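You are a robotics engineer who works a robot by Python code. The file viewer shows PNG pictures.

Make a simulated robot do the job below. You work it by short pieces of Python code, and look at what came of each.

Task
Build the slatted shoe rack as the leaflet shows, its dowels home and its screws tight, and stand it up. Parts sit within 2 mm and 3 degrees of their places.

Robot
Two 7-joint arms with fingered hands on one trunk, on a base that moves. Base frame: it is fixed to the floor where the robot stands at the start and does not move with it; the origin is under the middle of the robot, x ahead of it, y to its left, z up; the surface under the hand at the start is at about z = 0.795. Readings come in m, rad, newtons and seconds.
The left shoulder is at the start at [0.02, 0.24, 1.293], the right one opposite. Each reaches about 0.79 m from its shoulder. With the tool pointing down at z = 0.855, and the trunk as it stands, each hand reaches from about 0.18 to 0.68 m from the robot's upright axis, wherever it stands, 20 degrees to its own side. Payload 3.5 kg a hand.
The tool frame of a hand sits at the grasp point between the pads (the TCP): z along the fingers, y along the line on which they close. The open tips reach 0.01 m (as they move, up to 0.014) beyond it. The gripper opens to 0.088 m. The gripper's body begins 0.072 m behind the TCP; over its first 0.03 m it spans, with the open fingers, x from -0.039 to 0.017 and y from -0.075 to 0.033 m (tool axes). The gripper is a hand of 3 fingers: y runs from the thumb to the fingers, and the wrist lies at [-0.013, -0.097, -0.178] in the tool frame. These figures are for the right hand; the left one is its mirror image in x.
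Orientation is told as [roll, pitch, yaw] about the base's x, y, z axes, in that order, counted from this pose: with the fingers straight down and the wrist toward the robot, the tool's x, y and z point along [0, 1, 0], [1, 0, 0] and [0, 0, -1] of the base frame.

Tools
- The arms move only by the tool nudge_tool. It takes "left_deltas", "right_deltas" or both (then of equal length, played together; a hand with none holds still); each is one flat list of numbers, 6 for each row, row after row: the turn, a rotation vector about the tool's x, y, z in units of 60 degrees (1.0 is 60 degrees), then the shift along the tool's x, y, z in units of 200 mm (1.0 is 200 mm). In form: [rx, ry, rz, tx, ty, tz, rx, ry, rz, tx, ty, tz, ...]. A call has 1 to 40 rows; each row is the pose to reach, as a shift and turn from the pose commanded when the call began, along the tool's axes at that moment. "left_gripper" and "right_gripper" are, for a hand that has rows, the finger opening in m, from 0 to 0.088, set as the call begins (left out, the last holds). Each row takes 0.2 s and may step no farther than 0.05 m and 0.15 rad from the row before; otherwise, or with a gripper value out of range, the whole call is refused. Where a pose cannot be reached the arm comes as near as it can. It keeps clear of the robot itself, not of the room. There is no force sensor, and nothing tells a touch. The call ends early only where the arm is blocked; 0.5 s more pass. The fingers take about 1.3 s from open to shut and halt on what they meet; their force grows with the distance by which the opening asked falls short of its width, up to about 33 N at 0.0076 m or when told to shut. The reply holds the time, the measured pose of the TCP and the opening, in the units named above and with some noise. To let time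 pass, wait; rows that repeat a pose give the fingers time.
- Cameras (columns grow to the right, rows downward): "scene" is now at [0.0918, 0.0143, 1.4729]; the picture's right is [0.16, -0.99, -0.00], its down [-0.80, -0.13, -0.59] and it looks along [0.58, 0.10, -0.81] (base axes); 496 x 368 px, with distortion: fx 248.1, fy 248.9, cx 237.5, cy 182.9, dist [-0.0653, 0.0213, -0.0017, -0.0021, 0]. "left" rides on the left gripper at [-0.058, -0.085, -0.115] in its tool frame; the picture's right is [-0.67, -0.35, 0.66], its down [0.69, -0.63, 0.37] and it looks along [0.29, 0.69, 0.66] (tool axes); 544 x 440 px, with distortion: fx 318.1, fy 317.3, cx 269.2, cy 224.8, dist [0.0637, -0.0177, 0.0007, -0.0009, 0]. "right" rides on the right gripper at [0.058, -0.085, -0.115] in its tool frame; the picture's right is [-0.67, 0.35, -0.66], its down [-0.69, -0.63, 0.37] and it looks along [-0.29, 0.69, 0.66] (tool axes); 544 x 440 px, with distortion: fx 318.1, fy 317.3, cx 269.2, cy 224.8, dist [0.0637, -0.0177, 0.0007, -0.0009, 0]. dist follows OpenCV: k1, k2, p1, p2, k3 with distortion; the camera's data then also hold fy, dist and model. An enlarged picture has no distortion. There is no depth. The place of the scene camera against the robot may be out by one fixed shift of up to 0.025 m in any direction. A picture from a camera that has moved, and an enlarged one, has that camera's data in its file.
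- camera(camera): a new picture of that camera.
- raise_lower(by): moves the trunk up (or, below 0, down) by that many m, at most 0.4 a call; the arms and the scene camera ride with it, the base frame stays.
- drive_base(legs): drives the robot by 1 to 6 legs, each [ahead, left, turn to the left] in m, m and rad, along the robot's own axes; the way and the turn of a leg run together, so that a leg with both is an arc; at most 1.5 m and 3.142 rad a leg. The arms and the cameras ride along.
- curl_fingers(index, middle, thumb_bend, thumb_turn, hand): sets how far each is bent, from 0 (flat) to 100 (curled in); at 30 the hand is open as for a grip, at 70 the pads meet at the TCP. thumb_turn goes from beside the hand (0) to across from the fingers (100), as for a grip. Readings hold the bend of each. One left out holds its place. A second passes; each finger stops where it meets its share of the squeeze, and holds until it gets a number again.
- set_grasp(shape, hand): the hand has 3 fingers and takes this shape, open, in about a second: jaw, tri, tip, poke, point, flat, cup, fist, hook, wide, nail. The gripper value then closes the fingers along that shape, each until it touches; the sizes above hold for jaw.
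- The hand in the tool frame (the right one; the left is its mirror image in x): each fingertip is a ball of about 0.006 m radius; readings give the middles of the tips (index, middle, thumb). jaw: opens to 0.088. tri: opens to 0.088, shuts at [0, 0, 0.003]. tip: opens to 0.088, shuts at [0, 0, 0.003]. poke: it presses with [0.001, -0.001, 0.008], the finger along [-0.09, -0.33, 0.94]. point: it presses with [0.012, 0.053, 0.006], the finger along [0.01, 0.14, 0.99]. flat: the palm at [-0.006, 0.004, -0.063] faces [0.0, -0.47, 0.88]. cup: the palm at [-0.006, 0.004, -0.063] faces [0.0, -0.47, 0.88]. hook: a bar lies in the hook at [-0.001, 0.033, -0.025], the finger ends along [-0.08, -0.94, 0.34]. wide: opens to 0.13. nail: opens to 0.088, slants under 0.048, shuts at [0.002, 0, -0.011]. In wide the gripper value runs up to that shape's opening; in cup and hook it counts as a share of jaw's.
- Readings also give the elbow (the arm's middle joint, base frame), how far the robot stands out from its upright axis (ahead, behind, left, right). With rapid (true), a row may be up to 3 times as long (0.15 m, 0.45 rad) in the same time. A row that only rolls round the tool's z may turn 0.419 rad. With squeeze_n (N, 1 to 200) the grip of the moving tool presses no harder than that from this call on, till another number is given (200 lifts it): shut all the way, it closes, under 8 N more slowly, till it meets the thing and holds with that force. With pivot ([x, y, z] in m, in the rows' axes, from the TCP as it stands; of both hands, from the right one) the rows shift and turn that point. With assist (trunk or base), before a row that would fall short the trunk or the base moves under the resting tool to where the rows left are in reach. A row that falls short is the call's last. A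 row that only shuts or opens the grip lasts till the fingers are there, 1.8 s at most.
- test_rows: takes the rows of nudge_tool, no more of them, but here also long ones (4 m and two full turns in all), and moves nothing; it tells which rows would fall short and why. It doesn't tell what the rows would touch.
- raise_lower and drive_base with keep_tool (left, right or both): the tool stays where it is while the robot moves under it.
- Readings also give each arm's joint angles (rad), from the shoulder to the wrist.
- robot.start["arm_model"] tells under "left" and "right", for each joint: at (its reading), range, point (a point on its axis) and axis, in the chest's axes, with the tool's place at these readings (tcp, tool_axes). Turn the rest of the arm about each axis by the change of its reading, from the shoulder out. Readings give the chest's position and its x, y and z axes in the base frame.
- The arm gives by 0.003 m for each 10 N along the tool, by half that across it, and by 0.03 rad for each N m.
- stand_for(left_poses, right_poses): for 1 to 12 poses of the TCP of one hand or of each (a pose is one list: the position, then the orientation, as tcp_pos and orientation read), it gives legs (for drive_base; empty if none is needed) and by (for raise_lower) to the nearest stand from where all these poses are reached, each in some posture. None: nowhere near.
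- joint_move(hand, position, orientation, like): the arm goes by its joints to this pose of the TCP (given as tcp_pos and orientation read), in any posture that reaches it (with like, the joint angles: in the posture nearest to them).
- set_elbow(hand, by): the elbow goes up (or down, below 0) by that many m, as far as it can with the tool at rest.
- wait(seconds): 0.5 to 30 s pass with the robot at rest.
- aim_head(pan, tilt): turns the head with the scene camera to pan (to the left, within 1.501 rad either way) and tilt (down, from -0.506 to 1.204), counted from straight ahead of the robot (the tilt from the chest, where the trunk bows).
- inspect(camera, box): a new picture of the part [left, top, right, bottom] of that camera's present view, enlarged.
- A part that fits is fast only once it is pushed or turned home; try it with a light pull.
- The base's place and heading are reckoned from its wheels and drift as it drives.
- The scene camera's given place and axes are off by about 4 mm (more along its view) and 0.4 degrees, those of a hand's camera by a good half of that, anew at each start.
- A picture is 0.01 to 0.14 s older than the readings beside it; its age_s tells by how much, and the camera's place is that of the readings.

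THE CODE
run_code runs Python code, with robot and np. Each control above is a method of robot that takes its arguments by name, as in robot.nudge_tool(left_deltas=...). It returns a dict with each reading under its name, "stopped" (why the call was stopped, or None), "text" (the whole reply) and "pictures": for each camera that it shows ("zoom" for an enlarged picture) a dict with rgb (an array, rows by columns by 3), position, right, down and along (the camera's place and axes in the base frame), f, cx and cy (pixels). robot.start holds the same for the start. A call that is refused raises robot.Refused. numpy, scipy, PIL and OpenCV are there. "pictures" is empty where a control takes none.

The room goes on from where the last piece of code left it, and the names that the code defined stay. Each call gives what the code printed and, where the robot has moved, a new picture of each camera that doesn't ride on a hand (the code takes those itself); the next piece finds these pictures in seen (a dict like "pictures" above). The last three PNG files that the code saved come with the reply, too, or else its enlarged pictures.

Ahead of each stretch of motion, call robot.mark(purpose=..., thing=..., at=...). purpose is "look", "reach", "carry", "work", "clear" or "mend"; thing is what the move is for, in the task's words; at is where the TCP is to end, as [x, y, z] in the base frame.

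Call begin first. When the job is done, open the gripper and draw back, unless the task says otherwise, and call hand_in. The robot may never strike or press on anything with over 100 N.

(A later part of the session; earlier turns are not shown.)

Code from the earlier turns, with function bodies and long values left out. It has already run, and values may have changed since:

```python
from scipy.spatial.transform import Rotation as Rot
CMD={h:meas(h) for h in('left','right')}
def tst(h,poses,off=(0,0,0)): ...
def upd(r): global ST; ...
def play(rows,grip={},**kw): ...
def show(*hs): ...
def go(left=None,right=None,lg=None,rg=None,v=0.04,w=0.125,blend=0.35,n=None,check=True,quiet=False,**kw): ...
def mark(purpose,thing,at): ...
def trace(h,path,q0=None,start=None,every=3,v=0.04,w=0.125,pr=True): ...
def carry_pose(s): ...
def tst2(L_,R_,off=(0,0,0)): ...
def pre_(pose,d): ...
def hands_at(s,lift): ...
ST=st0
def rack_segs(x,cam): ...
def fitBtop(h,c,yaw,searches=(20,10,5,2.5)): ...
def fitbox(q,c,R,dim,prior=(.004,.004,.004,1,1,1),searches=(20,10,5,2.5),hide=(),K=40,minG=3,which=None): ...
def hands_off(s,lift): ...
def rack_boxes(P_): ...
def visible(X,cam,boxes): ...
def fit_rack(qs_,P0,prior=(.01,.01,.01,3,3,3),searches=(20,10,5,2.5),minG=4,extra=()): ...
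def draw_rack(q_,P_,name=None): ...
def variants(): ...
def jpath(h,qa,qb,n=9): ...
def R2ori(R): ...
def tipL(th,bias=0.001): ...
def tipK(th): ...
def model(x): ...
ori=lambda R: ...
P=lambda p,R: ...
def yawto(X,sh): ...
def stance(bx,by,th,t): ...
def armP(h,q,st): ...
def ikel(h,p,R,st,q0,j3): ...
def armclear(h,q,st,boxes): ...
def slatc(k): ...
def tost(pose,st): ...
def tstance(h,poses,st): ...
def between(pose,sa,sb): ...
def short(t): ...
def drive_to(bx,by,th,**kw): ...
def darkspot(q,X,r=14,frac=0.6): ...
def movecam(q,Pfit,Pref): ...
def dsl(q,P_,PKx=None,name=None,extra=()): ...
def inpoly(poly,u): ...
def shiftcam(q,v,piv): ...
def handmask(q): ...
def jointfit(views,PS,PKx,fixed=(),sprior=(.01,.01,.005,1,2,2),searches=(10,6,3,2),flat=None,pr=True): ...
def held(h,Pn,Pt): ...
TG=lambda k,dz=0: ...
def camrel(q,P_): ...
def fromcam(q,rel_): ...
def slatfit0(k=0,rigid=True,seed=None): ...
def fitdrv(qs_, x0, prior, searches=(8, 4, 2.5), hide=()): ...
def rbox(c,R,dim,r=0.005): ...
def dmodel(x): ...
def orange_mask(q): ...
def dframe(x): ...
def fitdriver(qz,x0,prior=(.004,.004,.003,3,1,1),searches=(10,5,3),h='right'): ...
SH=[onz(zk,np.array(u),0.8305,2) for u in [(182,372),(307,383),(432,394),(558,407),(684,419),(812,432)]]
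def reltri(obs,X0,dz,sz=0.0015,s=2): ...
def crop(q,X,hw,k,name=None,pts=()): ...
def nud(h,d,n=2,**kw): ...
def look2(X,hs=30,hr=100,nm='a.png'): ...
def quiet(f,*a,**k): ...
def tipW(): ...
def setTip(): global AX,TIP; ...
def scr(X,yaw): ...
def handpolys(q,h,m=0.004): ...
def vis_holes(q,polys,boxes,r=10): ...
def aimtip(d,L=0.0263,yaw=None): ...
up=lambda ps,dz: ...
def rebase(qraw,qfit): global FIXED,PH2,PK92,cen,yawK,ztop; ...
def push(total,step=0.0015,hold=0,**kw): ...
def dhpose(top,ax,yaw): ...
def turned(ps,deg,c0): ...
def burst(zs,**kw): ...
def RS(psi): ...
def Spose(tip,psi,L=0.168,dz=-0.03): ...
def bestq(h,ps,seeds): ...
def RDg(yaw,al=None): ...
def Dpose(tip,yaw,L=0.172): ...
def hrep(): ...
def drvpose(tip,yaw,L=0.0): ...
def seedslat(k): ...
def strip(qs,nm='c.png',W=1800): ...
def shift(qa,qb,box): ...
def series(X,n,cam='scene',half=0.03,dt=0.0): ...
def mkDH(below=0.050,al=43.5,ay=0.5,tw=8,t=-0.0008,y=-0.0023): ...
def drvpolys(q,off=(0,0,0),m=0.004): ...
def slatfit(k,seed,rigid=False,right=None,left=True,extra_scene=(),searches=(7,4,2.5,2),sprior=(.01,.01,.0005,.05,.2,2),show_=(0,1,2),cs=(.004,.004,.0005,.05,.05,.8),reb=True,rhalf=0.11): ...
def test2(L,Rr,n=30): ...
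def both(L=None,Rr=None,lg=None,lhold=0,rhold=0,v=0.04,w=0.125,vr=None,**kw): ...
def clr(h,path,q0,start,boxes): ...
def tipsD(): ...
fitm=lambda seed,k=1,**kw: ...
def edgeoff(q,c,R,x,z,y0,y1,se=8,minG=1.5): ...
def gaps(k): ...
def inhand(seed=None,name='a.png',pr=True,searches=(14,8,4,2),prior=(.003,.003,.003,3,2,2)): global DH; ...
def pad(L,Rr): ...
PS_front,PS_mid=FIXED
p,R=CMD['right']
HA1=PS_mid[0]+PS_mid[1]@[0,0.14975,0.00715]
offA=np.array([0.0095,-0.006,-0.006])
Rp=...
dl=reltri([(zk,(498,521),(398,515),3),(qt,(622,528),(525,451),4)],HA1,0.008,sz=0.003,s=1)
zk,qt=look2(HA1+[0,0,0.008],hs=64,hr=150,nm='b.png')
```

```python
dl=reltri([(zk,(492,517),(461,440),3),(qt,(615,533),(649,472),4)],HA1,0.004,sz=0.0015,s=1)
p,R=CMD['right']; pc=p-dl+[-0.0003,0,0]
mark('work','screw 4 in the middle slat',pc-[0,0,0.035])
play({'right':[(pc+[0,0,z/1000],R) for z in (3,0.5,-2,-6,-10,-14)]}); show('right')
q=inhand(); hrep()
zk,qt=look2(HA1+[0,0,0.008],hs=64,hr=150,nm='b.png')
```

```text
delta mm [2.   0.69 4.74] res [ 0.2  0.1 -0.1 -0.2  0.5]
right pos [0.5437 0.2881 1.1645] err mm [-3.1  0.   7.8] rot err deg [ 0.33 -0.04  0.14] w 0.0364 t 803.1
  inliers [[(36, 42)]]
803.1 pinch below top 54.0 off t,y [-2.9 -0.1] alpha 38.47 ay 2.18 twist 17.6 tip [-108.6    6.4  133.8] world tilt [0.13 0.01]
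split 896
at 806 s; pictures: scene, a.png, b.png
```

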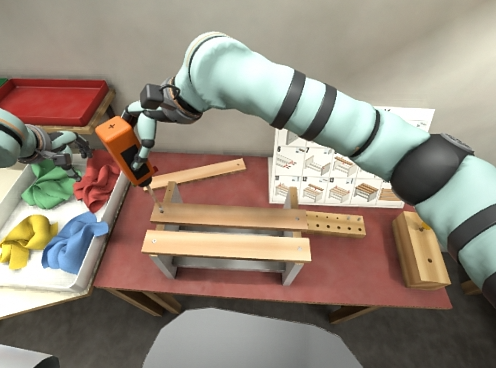

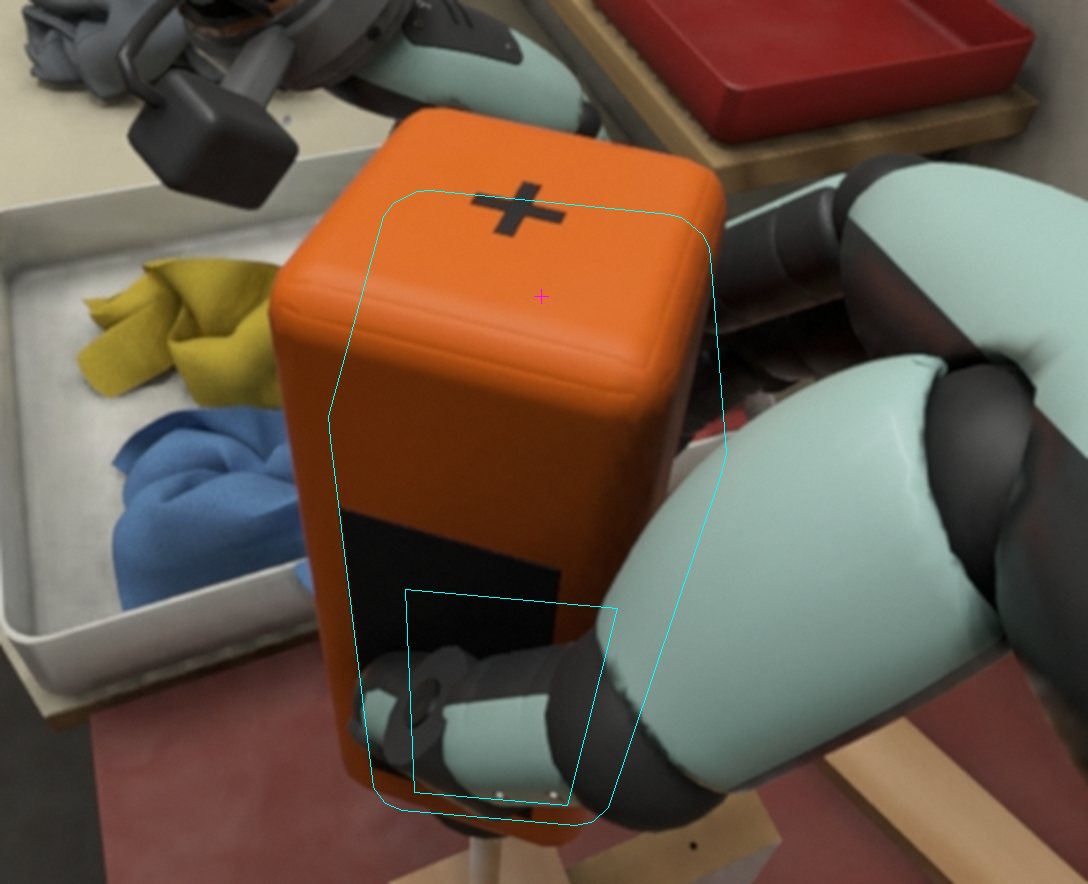

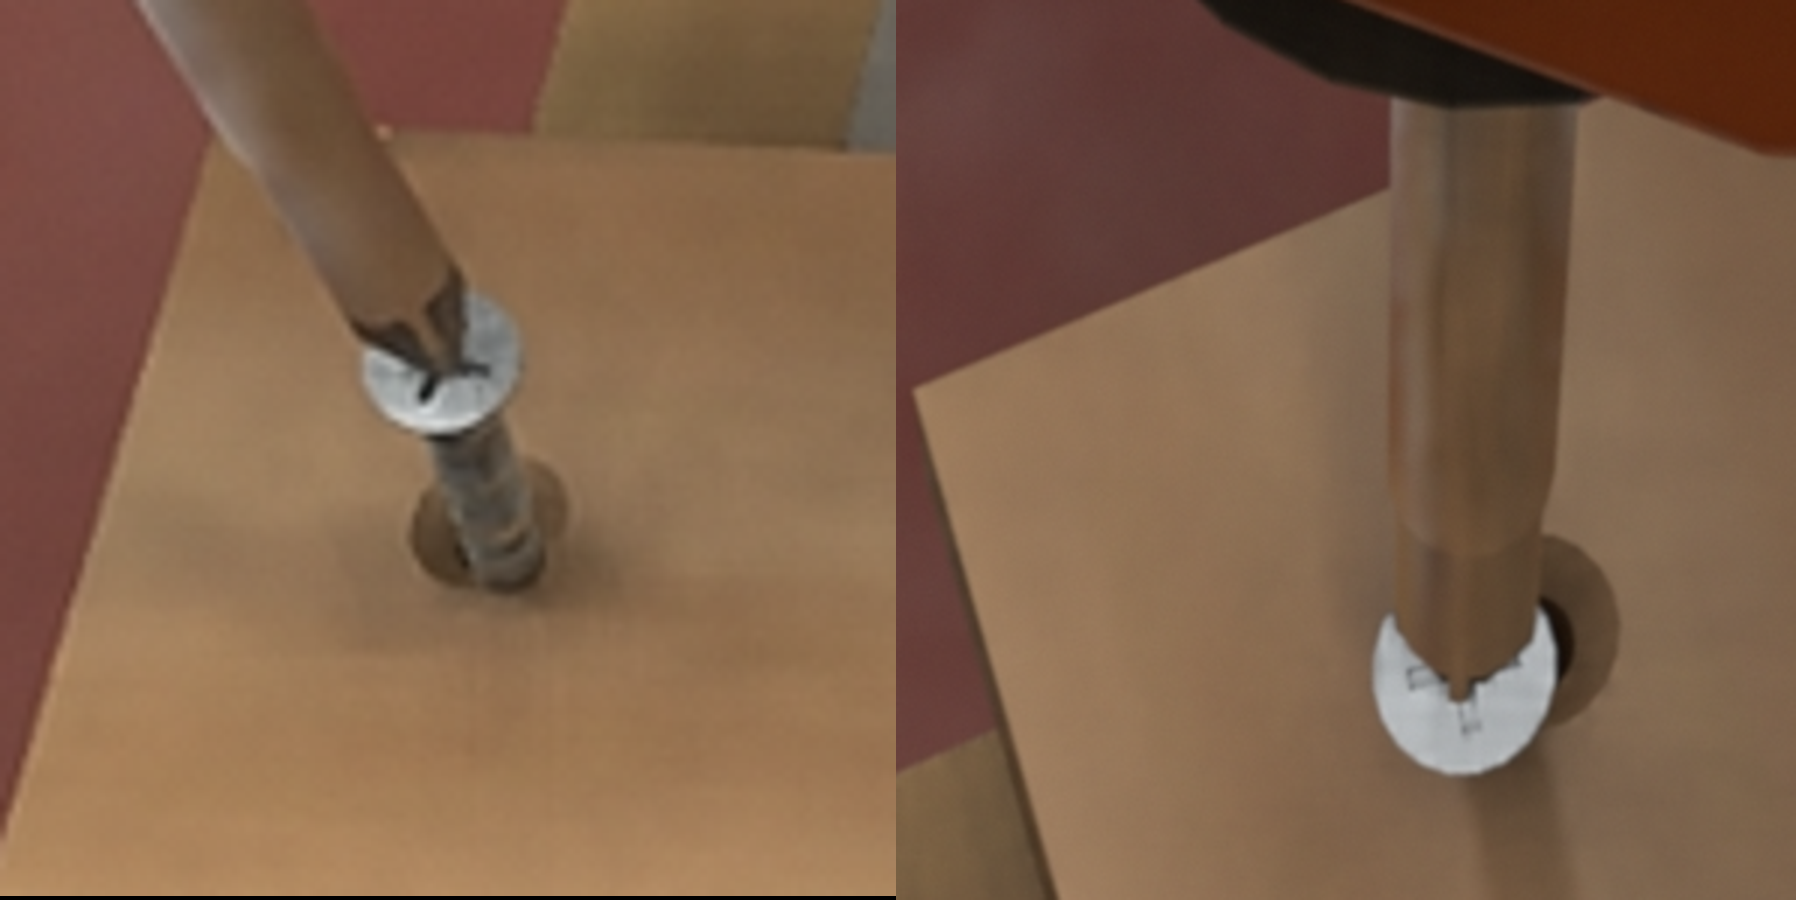

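```python
r=robot.camera(camera='scene'); upd(r); show('right'); print(ST['right_fingertips'])
DH=mkDH(0.064,41,0.5,7,-0.003,-0.002); q=inhand(searches=(24,14,8,4,2),prior=(.005,.005,.005,8,3,3)); hrep(); tipsD()
zk,qt=look2(HA1+[-0.003,0,0.010],hs=45,hr=110,nm='b.png')
```

```text
right pos [0.5437 0.2881 1.1645] err mm [-3.1  0.   7.8] rot err deg [ 0.33 -0.04  0.14] w 0.0364 t 803.1
[[0.0071, 0.0213, 0.0028], [-0.0091, 0.0242, 0.0032], [0.0018, -0.0269, 0.0027]]
  inliers [[(132, 138), (52, 53)]]
803.1 pinch below top 66.9 off t,y [-1.3 -3.4] alpha 41.09 ay -0.86 twist 1.6 tip [-104.9   -5.7  120.1] world tilt [-0.53 -3.95]
tips in driver frame (normal, sideways, along) mm [[24.8, 6.6, -61.1], [27.5, -5.4, -72.0], [-23.4, 3.9, -65.2]]
split 900
at 810 s; pictures: a.png, b.png
```

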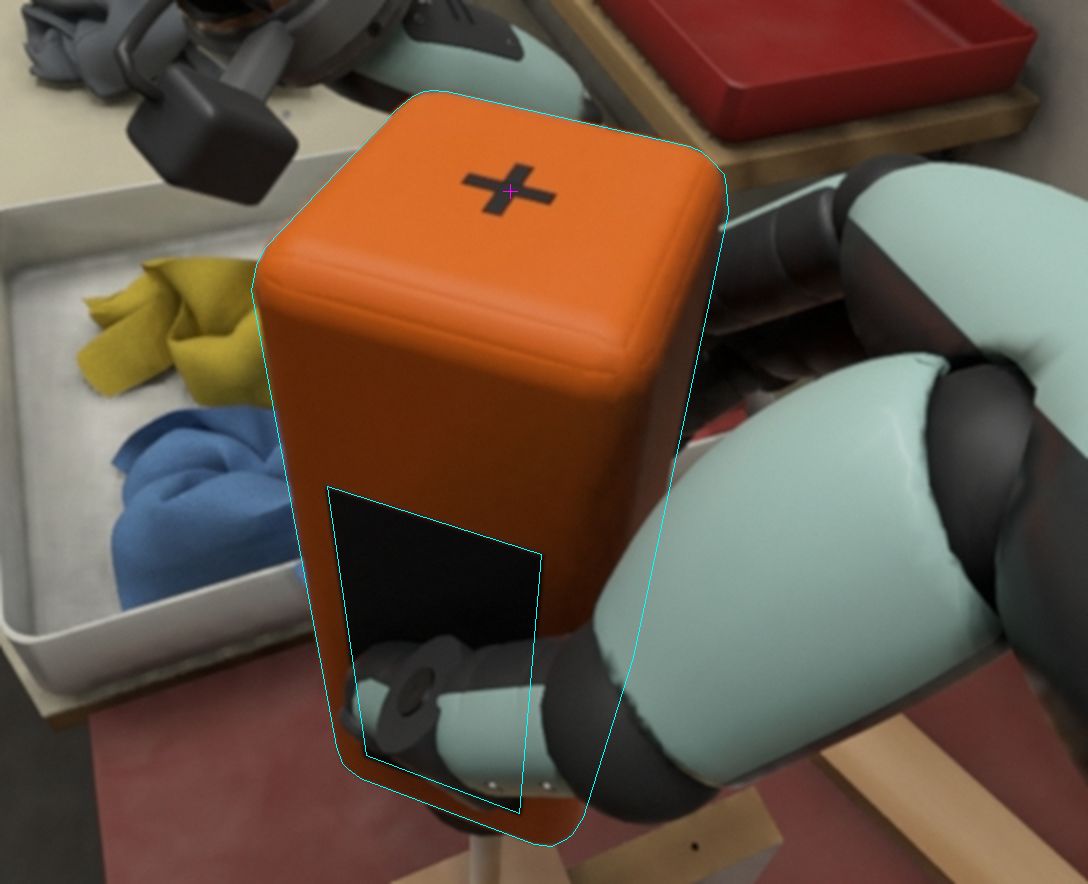

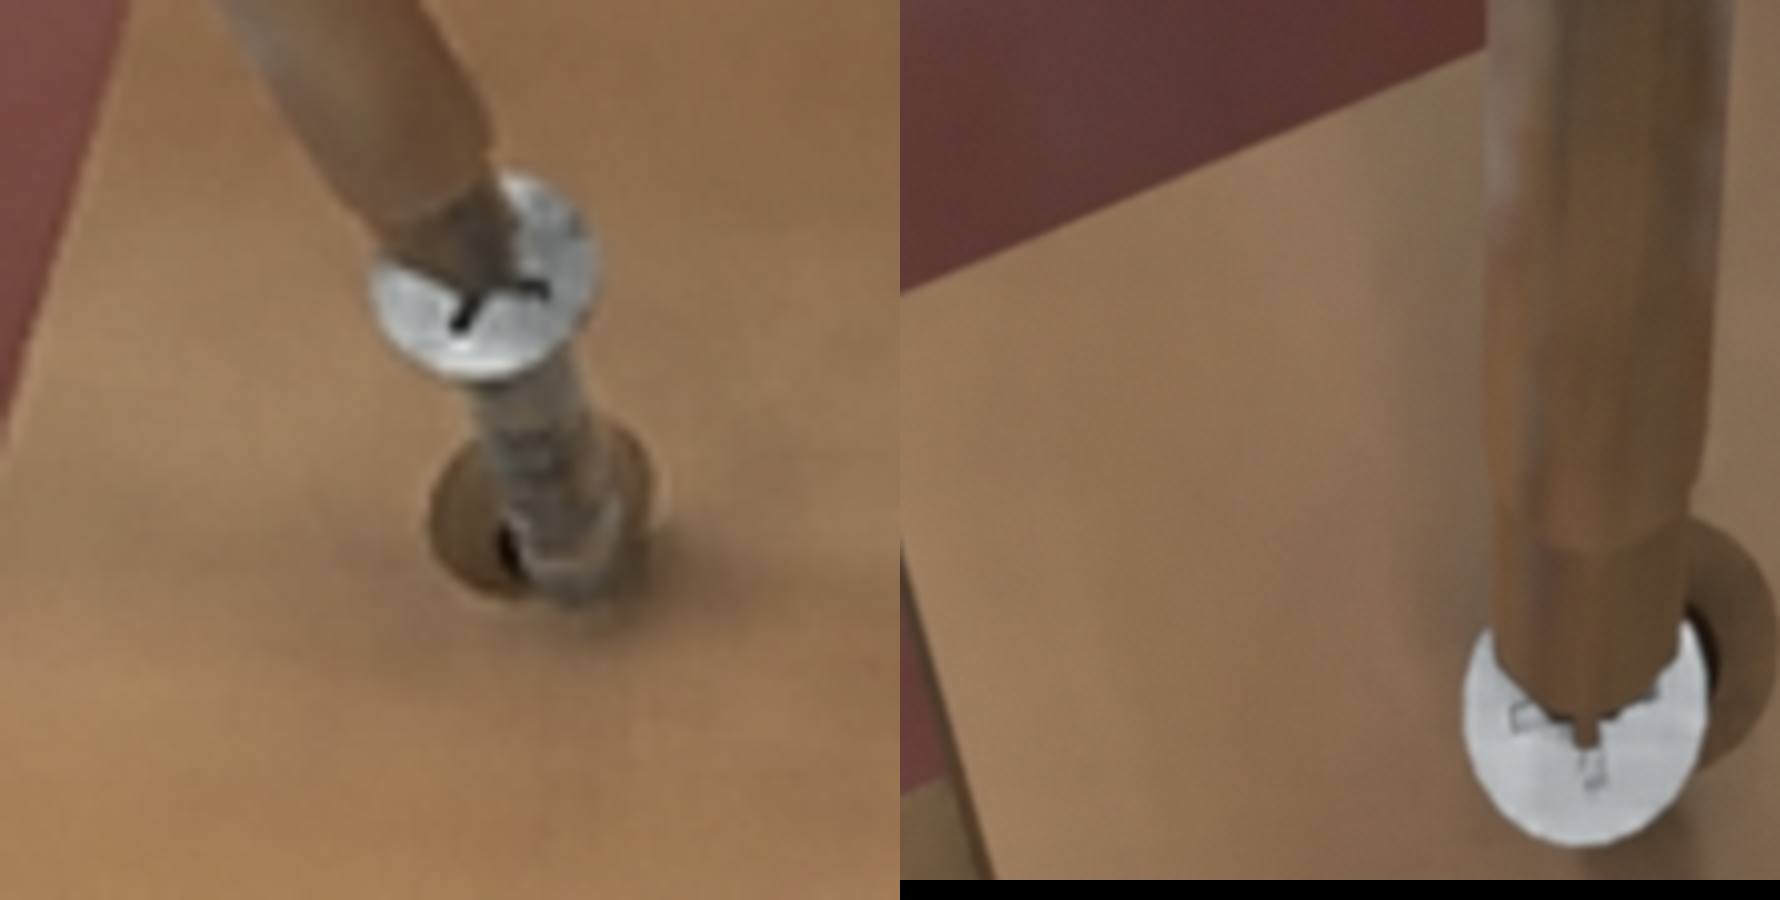

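```python
r=robot.camera(camera='right'); f=r['pictures']['right']; p,R=CMD['right']
print('keys',[k for k in r.keys()][:30]); print('TCP from camera - cmd',np.round((np.array(f['position'])-R@np.array([0.058,-0.085,-0.115])-p)*1000,1))
de=reltri([(zk,(541,510),(572,565),3)],HA1,0.0,sz=0.0003,s=1)
dh=reltri([(zk,(541,510),(485,276),3),(qt,(770,645),(685,718),6)],HA1,0.028,sz=0.001,s=1)
q=inhand(); hrep()
```

```text
keys ['stopped', 'text', 'taken', 'pictures']
TCP from camera - cmd [0.1 0.  4.2]
delta mm [-2.45 -1.48 -0.  ] res [-0.  0. -0.]
delta mm [-7.62 -6.41 29.78] res [ 0.3  0.4  0.3 -0.6  1.8]
  inliers [[(127, 130), (55, 55)]]
803.1 pinch below top 67.6 off t,y [-1.8 -3.7] alpha 41.21 ay -0.66 twist 0.8 tip [-105.    -5.5  119. ] world tilt [-0.29 -3.92]
at 813 s; pictures: a.png
```

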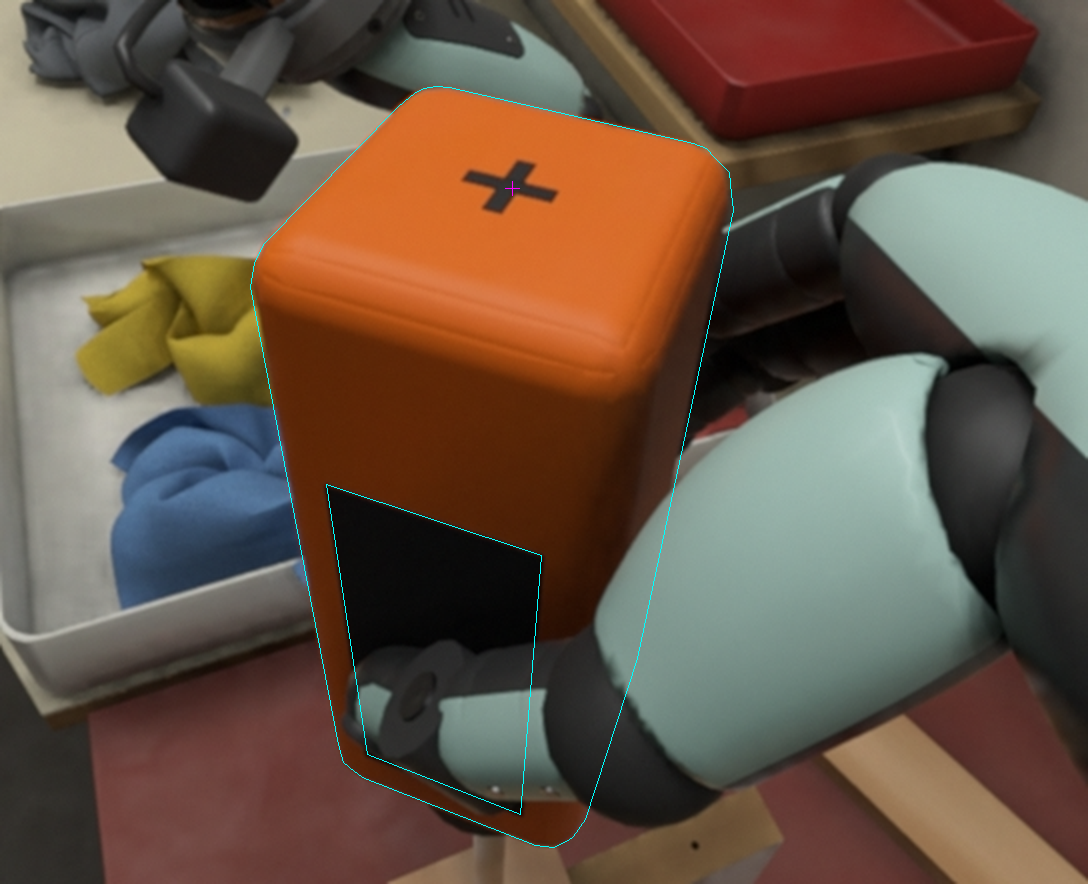

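```python
def aimax(d,ax,L=0.0):
    p,R=CMD['right']; a=-DH[1][:,2]; t=DH[0]+a*(0.2235+L); X=p+R@t+np.array(d); u=np.r_[np.radians(ax),-1.0]; u/=np.linalg.norm(u)
    R2=Rot.from_rotvec(np.cross(R@a,u)).as_matrix()@R; return (X-R2@t,R2)
mark('mend','screw 4 in the middle slat',CMD['right'][0])
rows=[aimax(np.array([0.003*f,0.003*f,z]),[-0.3+2.3*f,-3.9+5.2*f]) for f,z in((0.05,0.002),(0.25,0.0025),(0.5,0.0027),(0.75,0.0028),(0.93,0.0028),(1,0.0028))]
play({'right':rows}); show('right')
q=inhand(searches=(24,14,8,4,2)); hrep()
zk,qt=look2(HA1+[-0.003,0,0.010],hs=45,hr=110,nm='b.png')
```

```text
right pos [0.541  0.2766 1.1647] err mm [-2.5 -0.1  4.6] rot err deg [0.19 0.29 0.11] w 0.0362 t 814.3
  inliers [[(129, 135), (52, 52)]]
814.3 pinch below top 66.7 off t,y [-2.2 -3.8] alpha 41.33 ay -2.39 twist 0.8 tip [-106.   -10.3  119. ] world tilt [0.75 0.09]
split 900
at 816 s; pictures: scene, a.png, b.png
```

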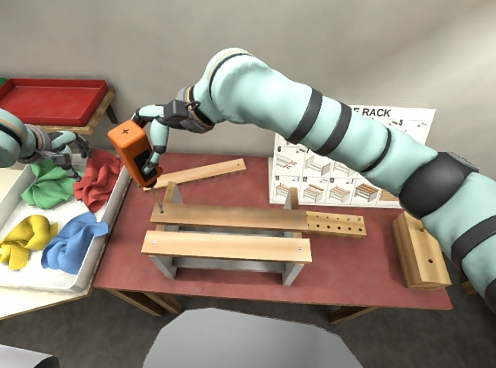

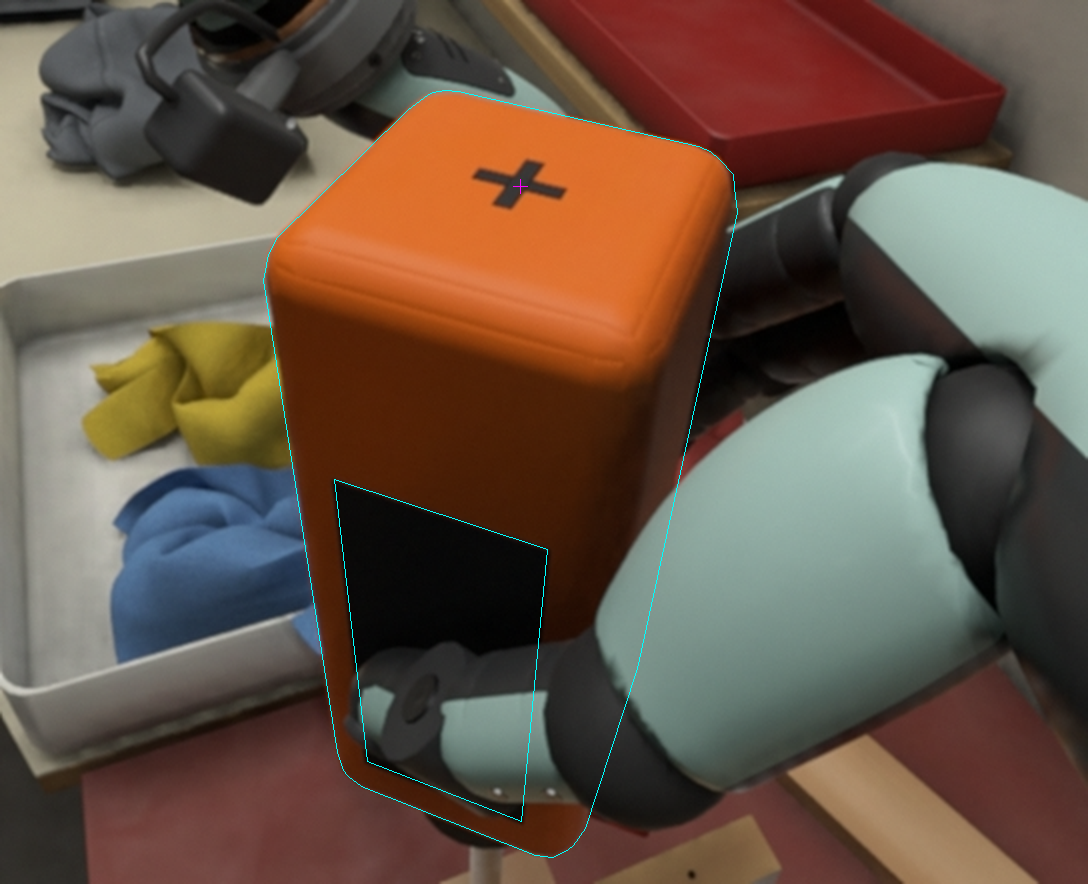

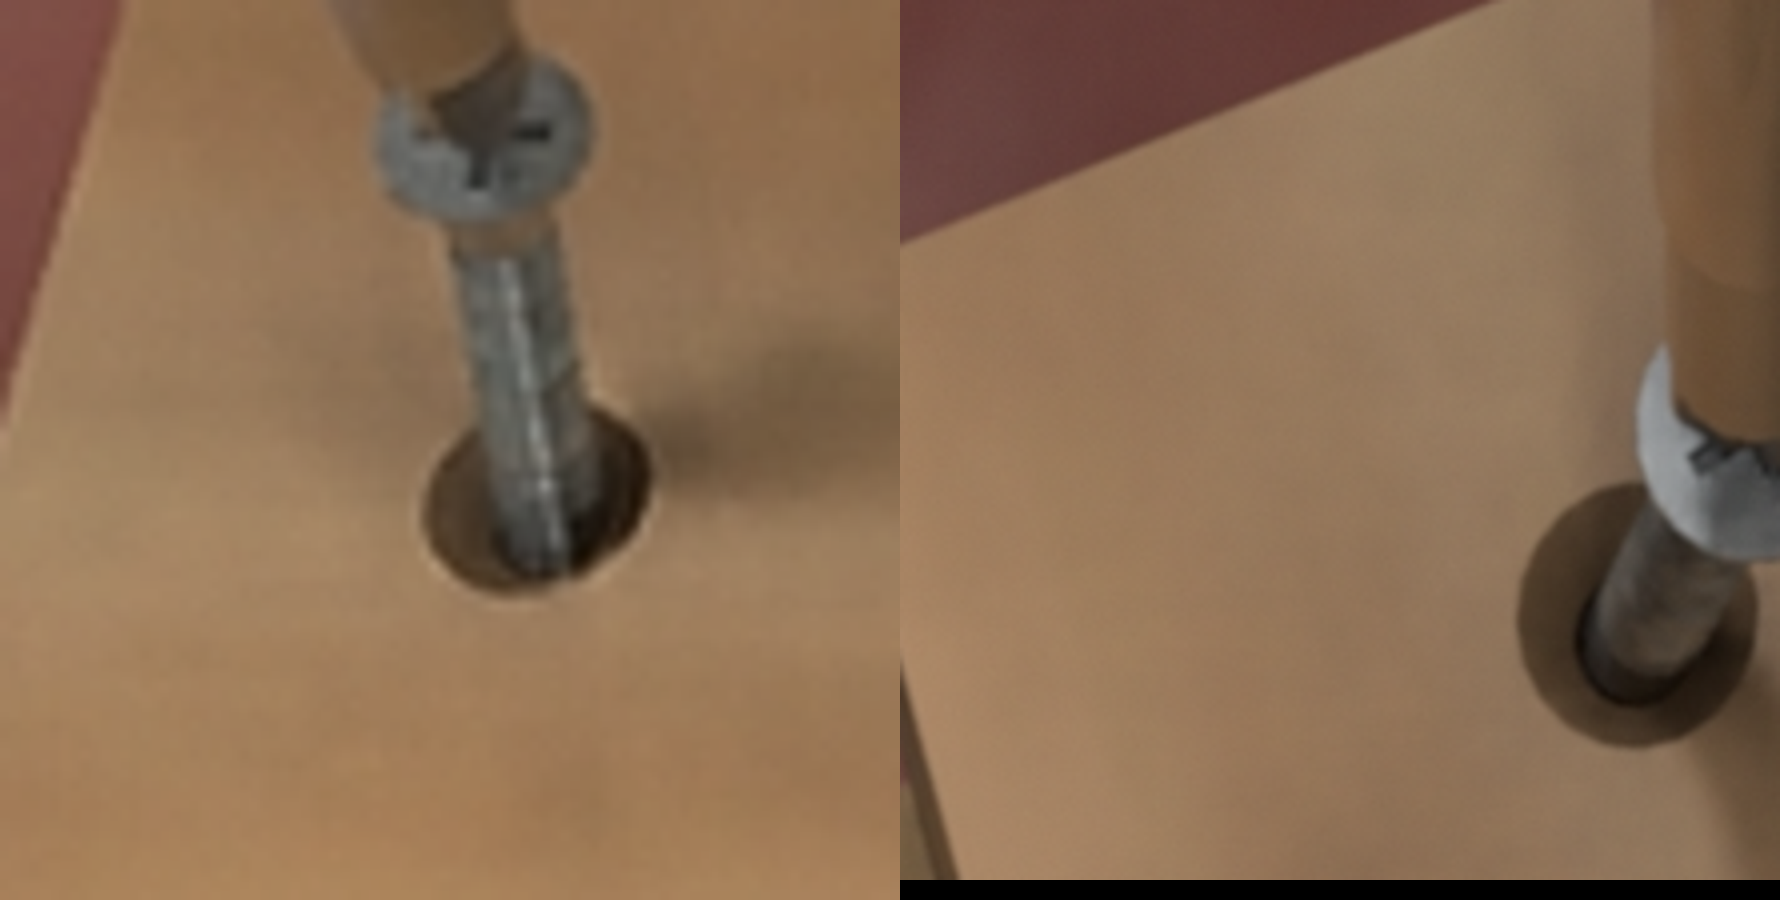

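```python
dh=reltri([(zk,(538,503),(484,135),3),(qt,(737,615),(845,440),8)],HA1,0.026,sz=0.003,s=1)
zk,qt=look2(HA1+[0.002,-0.003,0.010],hs=45,hr=150,nm='b.png')
f=robot.camera(camera='right')['pictures']['right']; p,R=CMD['right']; print('TCP from camera - cmd',np.round((np.array(f['position'])-R@np.array([0.058,-0.085,-0.115])-p)*1000,1))
q=inhand(); hrep()
```

```text
delta mm [ 0.81 -4.24 25.36] res [ 0.2 -0.  -0.3 -0.3 -0.2]
split 900
TCP from camera - cmd [ 0.9  0.4 -0.5]
  inliers [[(129, 130), (1, 18)]]
814.3 pinch below top 64.4 off t,y [-2.9 -2.8] alpha 41.51 ay 0.25 twist 4.2 tip [-108.6   -2.1  120.2] world tilt [2.88 1.65]
at 816 s; pictures: b.png, a.png
```

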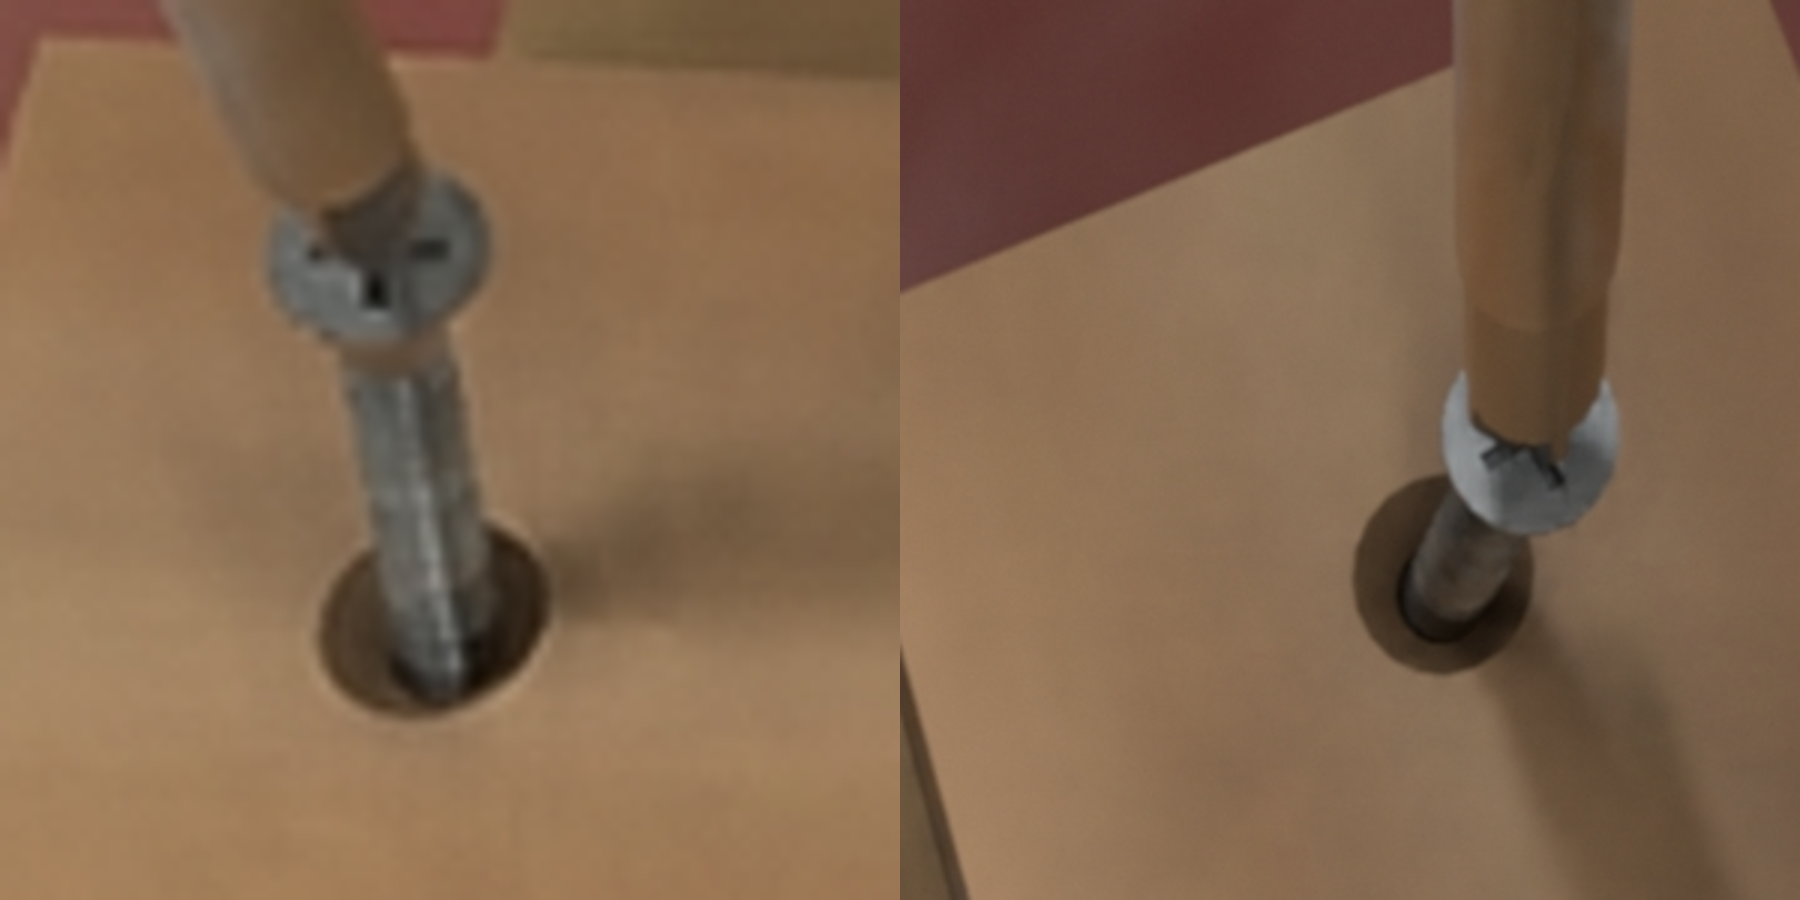

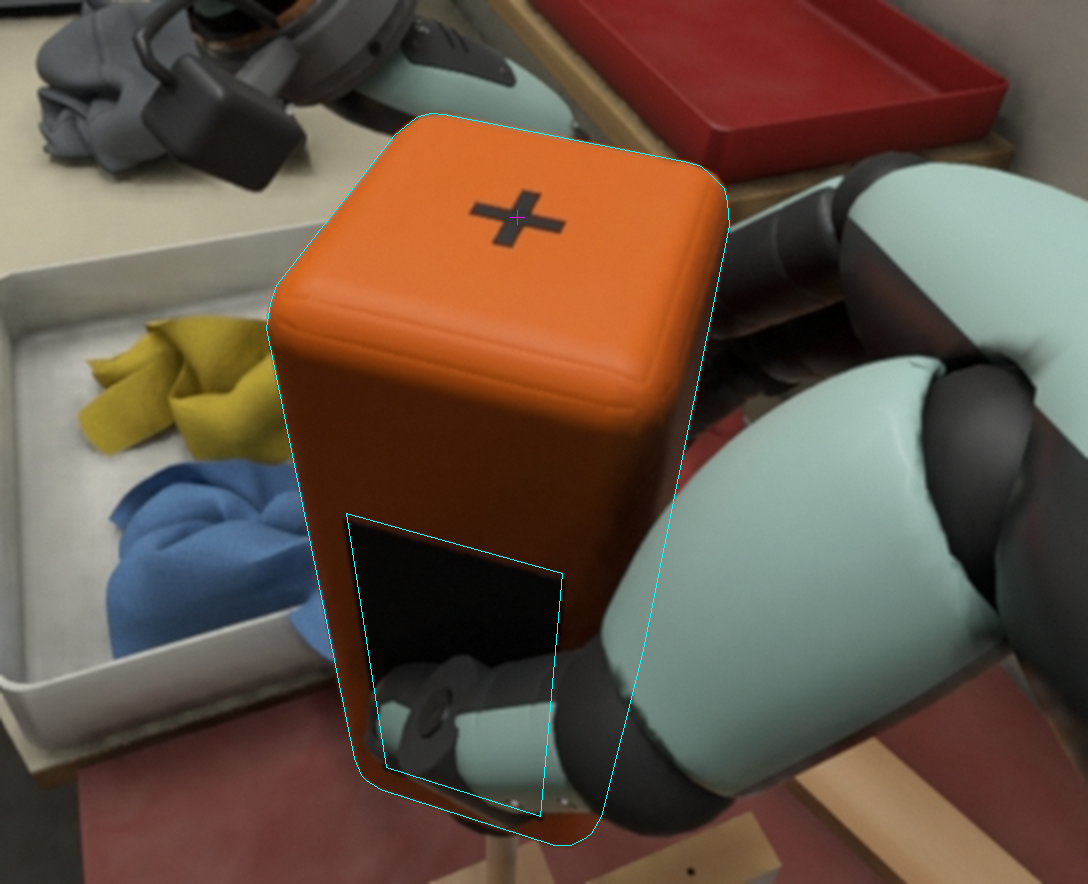

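```python
rows=[aimax(np.array([-0.0007*f,0.004*f,-0.0012*f]),[2.88*(1-f*0.85),1.65*(1-f*0.85)]) for f in(0.2,0.5,0.8,1)]
play({'right':rows}); show('right')
q=inhand(); hrep()
zk,qt=look2(HA1+[0.0,0,0.010],hs=45,hr=150,nm='b.png')
```

```text
right pos [0.5484 0.286  1.1598] err mm [-1.3  1.4  0.8] rot err deg [-0.16  0.11  0.28] w 0.0356 t 817.5
  inliers [[(123, 128), (26, 45)]]
817.5 pinch below top 65.4 off t,y [-2.8 -3.6] alpha 41.95 ay -0.19 twist 2.1 tip [-108.8   -4.1  118.7] world tilt [ 0.38 -0.37]
split 900
at 818 s; pictures: scene, a.png, b.png
```

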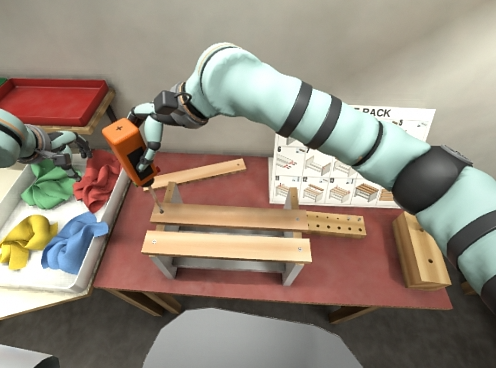

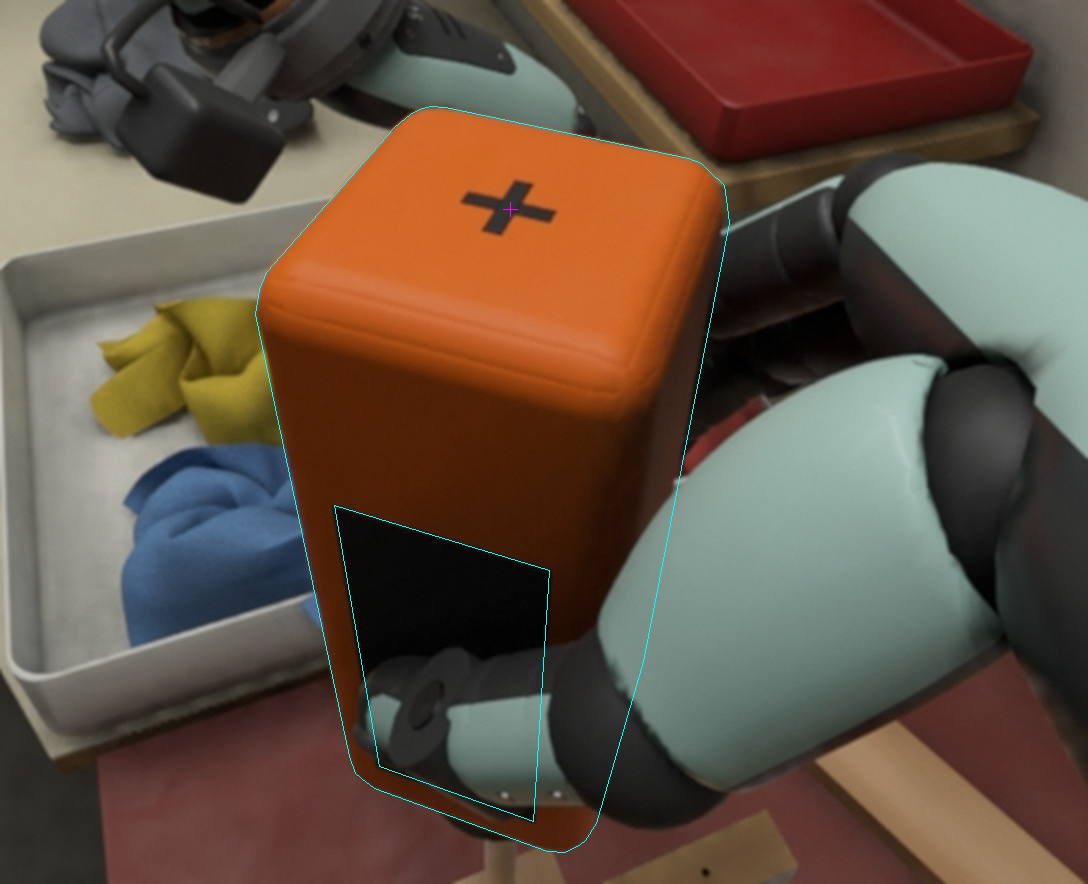

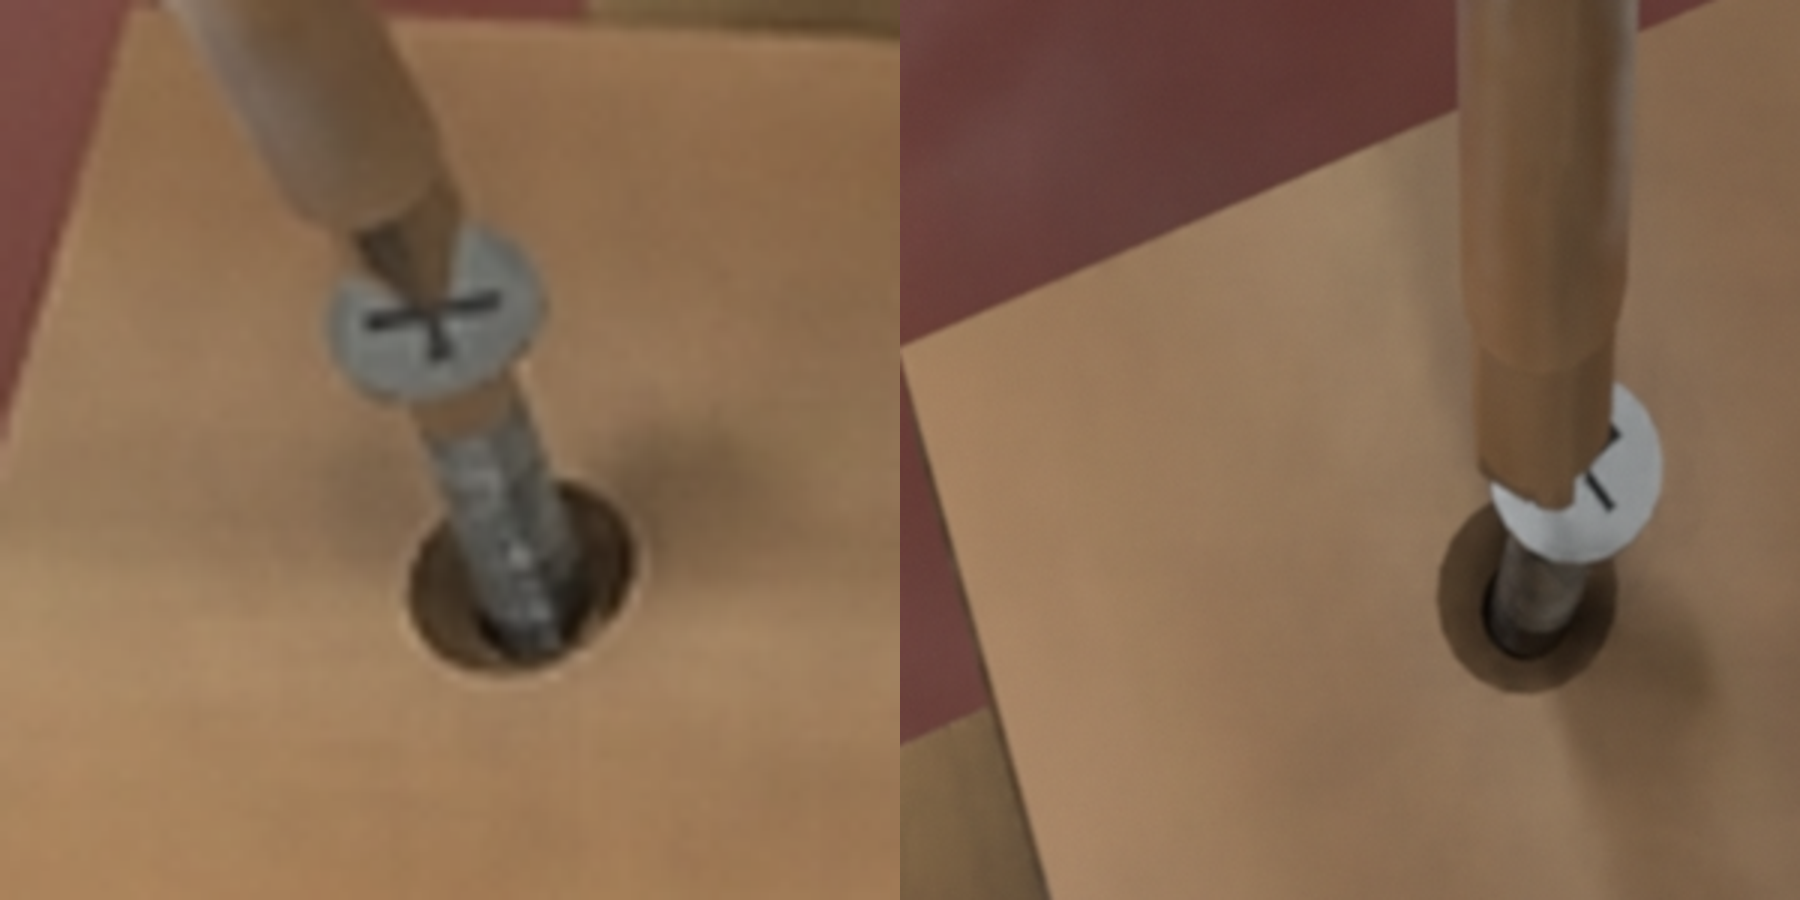

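```python
dh=reltri([(zk,(522,577),(435,312),3),(qt,(627,596),(676,467),4)],HA1,0.020,sz=0.003,s=1)
dl=reltri([(zk,(435,312),(428,300),5),(qt,(676,467),(645,480),7)],HA1+dh,0.003,sz=0.002,s=1)
```

```text
delta mm [ 1.92 -0.6  16.4 ] res [-0.1 -0.1 -0.   0.2 -1.2]
delta mm [-1.97 -1.    4.1 ] res [-0.3  0.1  0.5  0.3  0.5]
at 818 s; pictures: none, as the robot has not moved
```

```python
p,R=CMD['right']; go(right=[(p-dl*[0.85,0.85,1]+[0,0,0.0015],R)],n=2)
zk,qt=look2(HA1+[0.0,0,0.010],hs=38,hr=110,nm='b.png')
```

```text
right pos [0.5486 0.2867 1.1575] err mm [-2.8  1.2  1.1] rot err deg [-0.12  0.06  0.28] w 0.0355 t 818.4
split 912
at 818 s; pictures: scene, b.png
```

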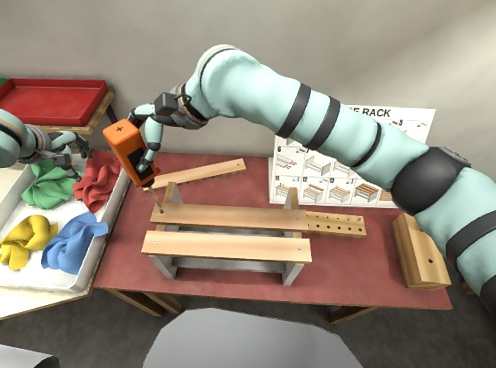

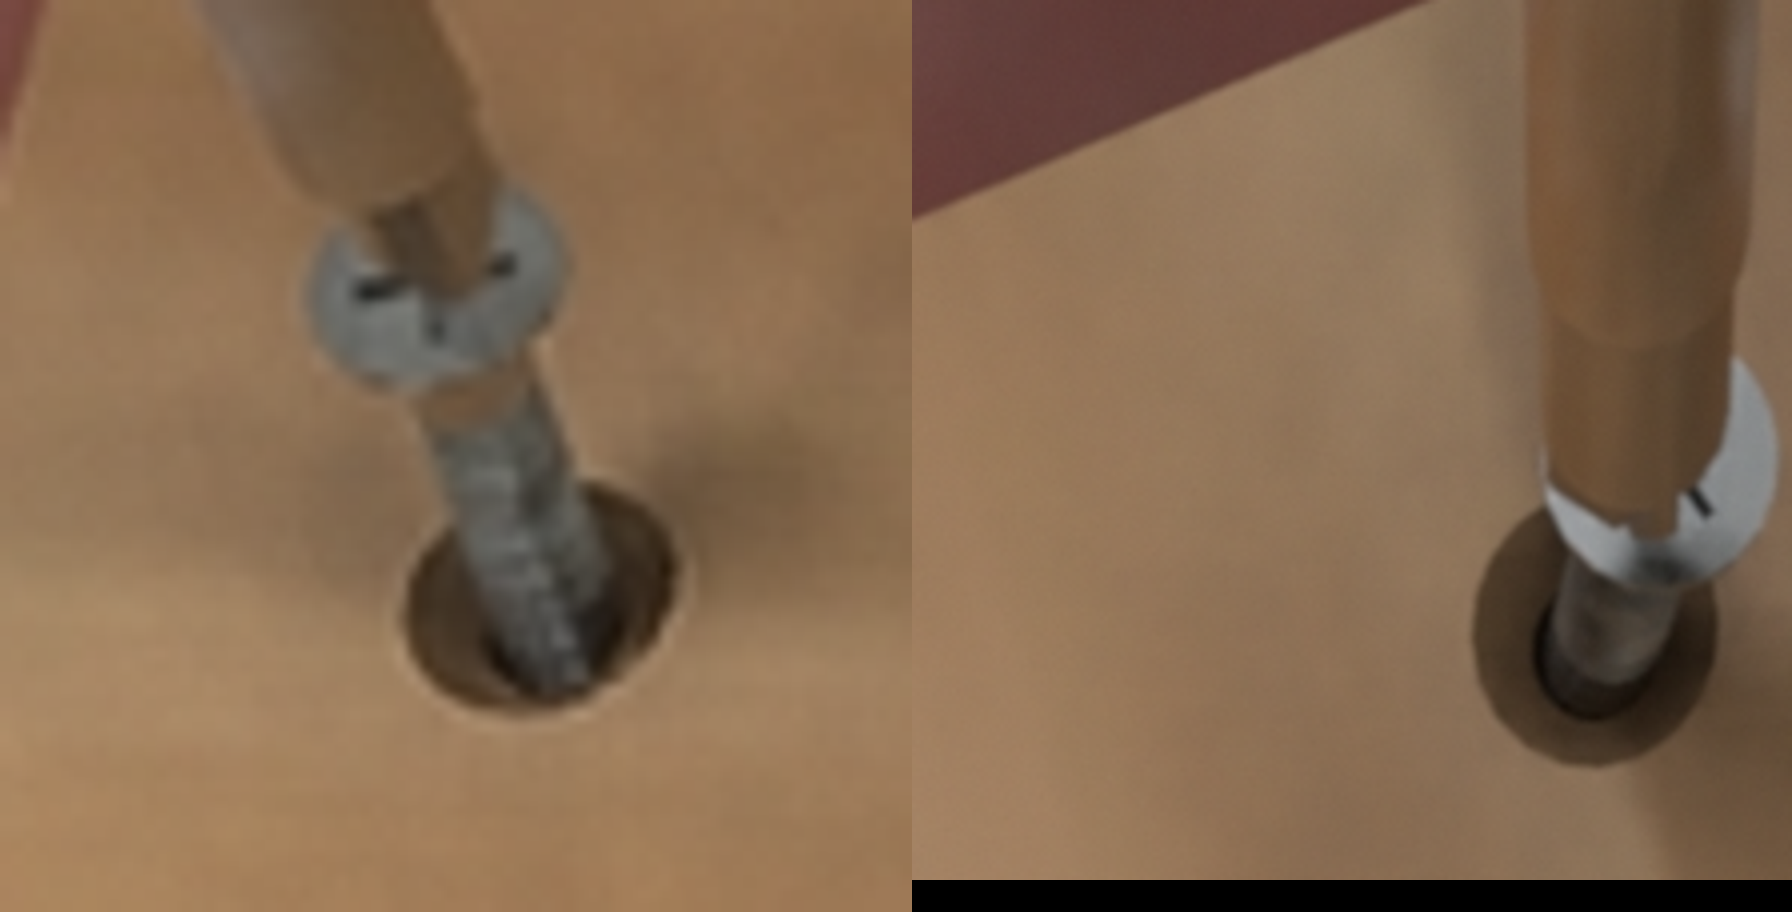

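```python
dl=reltri([(zk,(436,278),(458,292),5),(qt,(748,468),(728,500),7)],HA1+dh,0.002,sz=0.001,s=1)
p,R=CMD['right']; go(right=[(p-dl*[0.85,0.85,1]+[0,0,0.0008],R)],n=1)
zk,qt=look2(HA1+[0.0,0,0.010],hs=38,hr=110,nm='b.png')
```

```text
delta mm [-1.2  -1.03  1.21] res [-0.7 -0.3  0.3  0.9 -0.8]
right pos [0.5505 0.2872 1.1564] err mm [-1.9  0.9  0.4] rot err deg [-0.12  0.06  0.28] w 0.0355 t 818.9
split 912
at 819 s; pictures: scene, b.png
```

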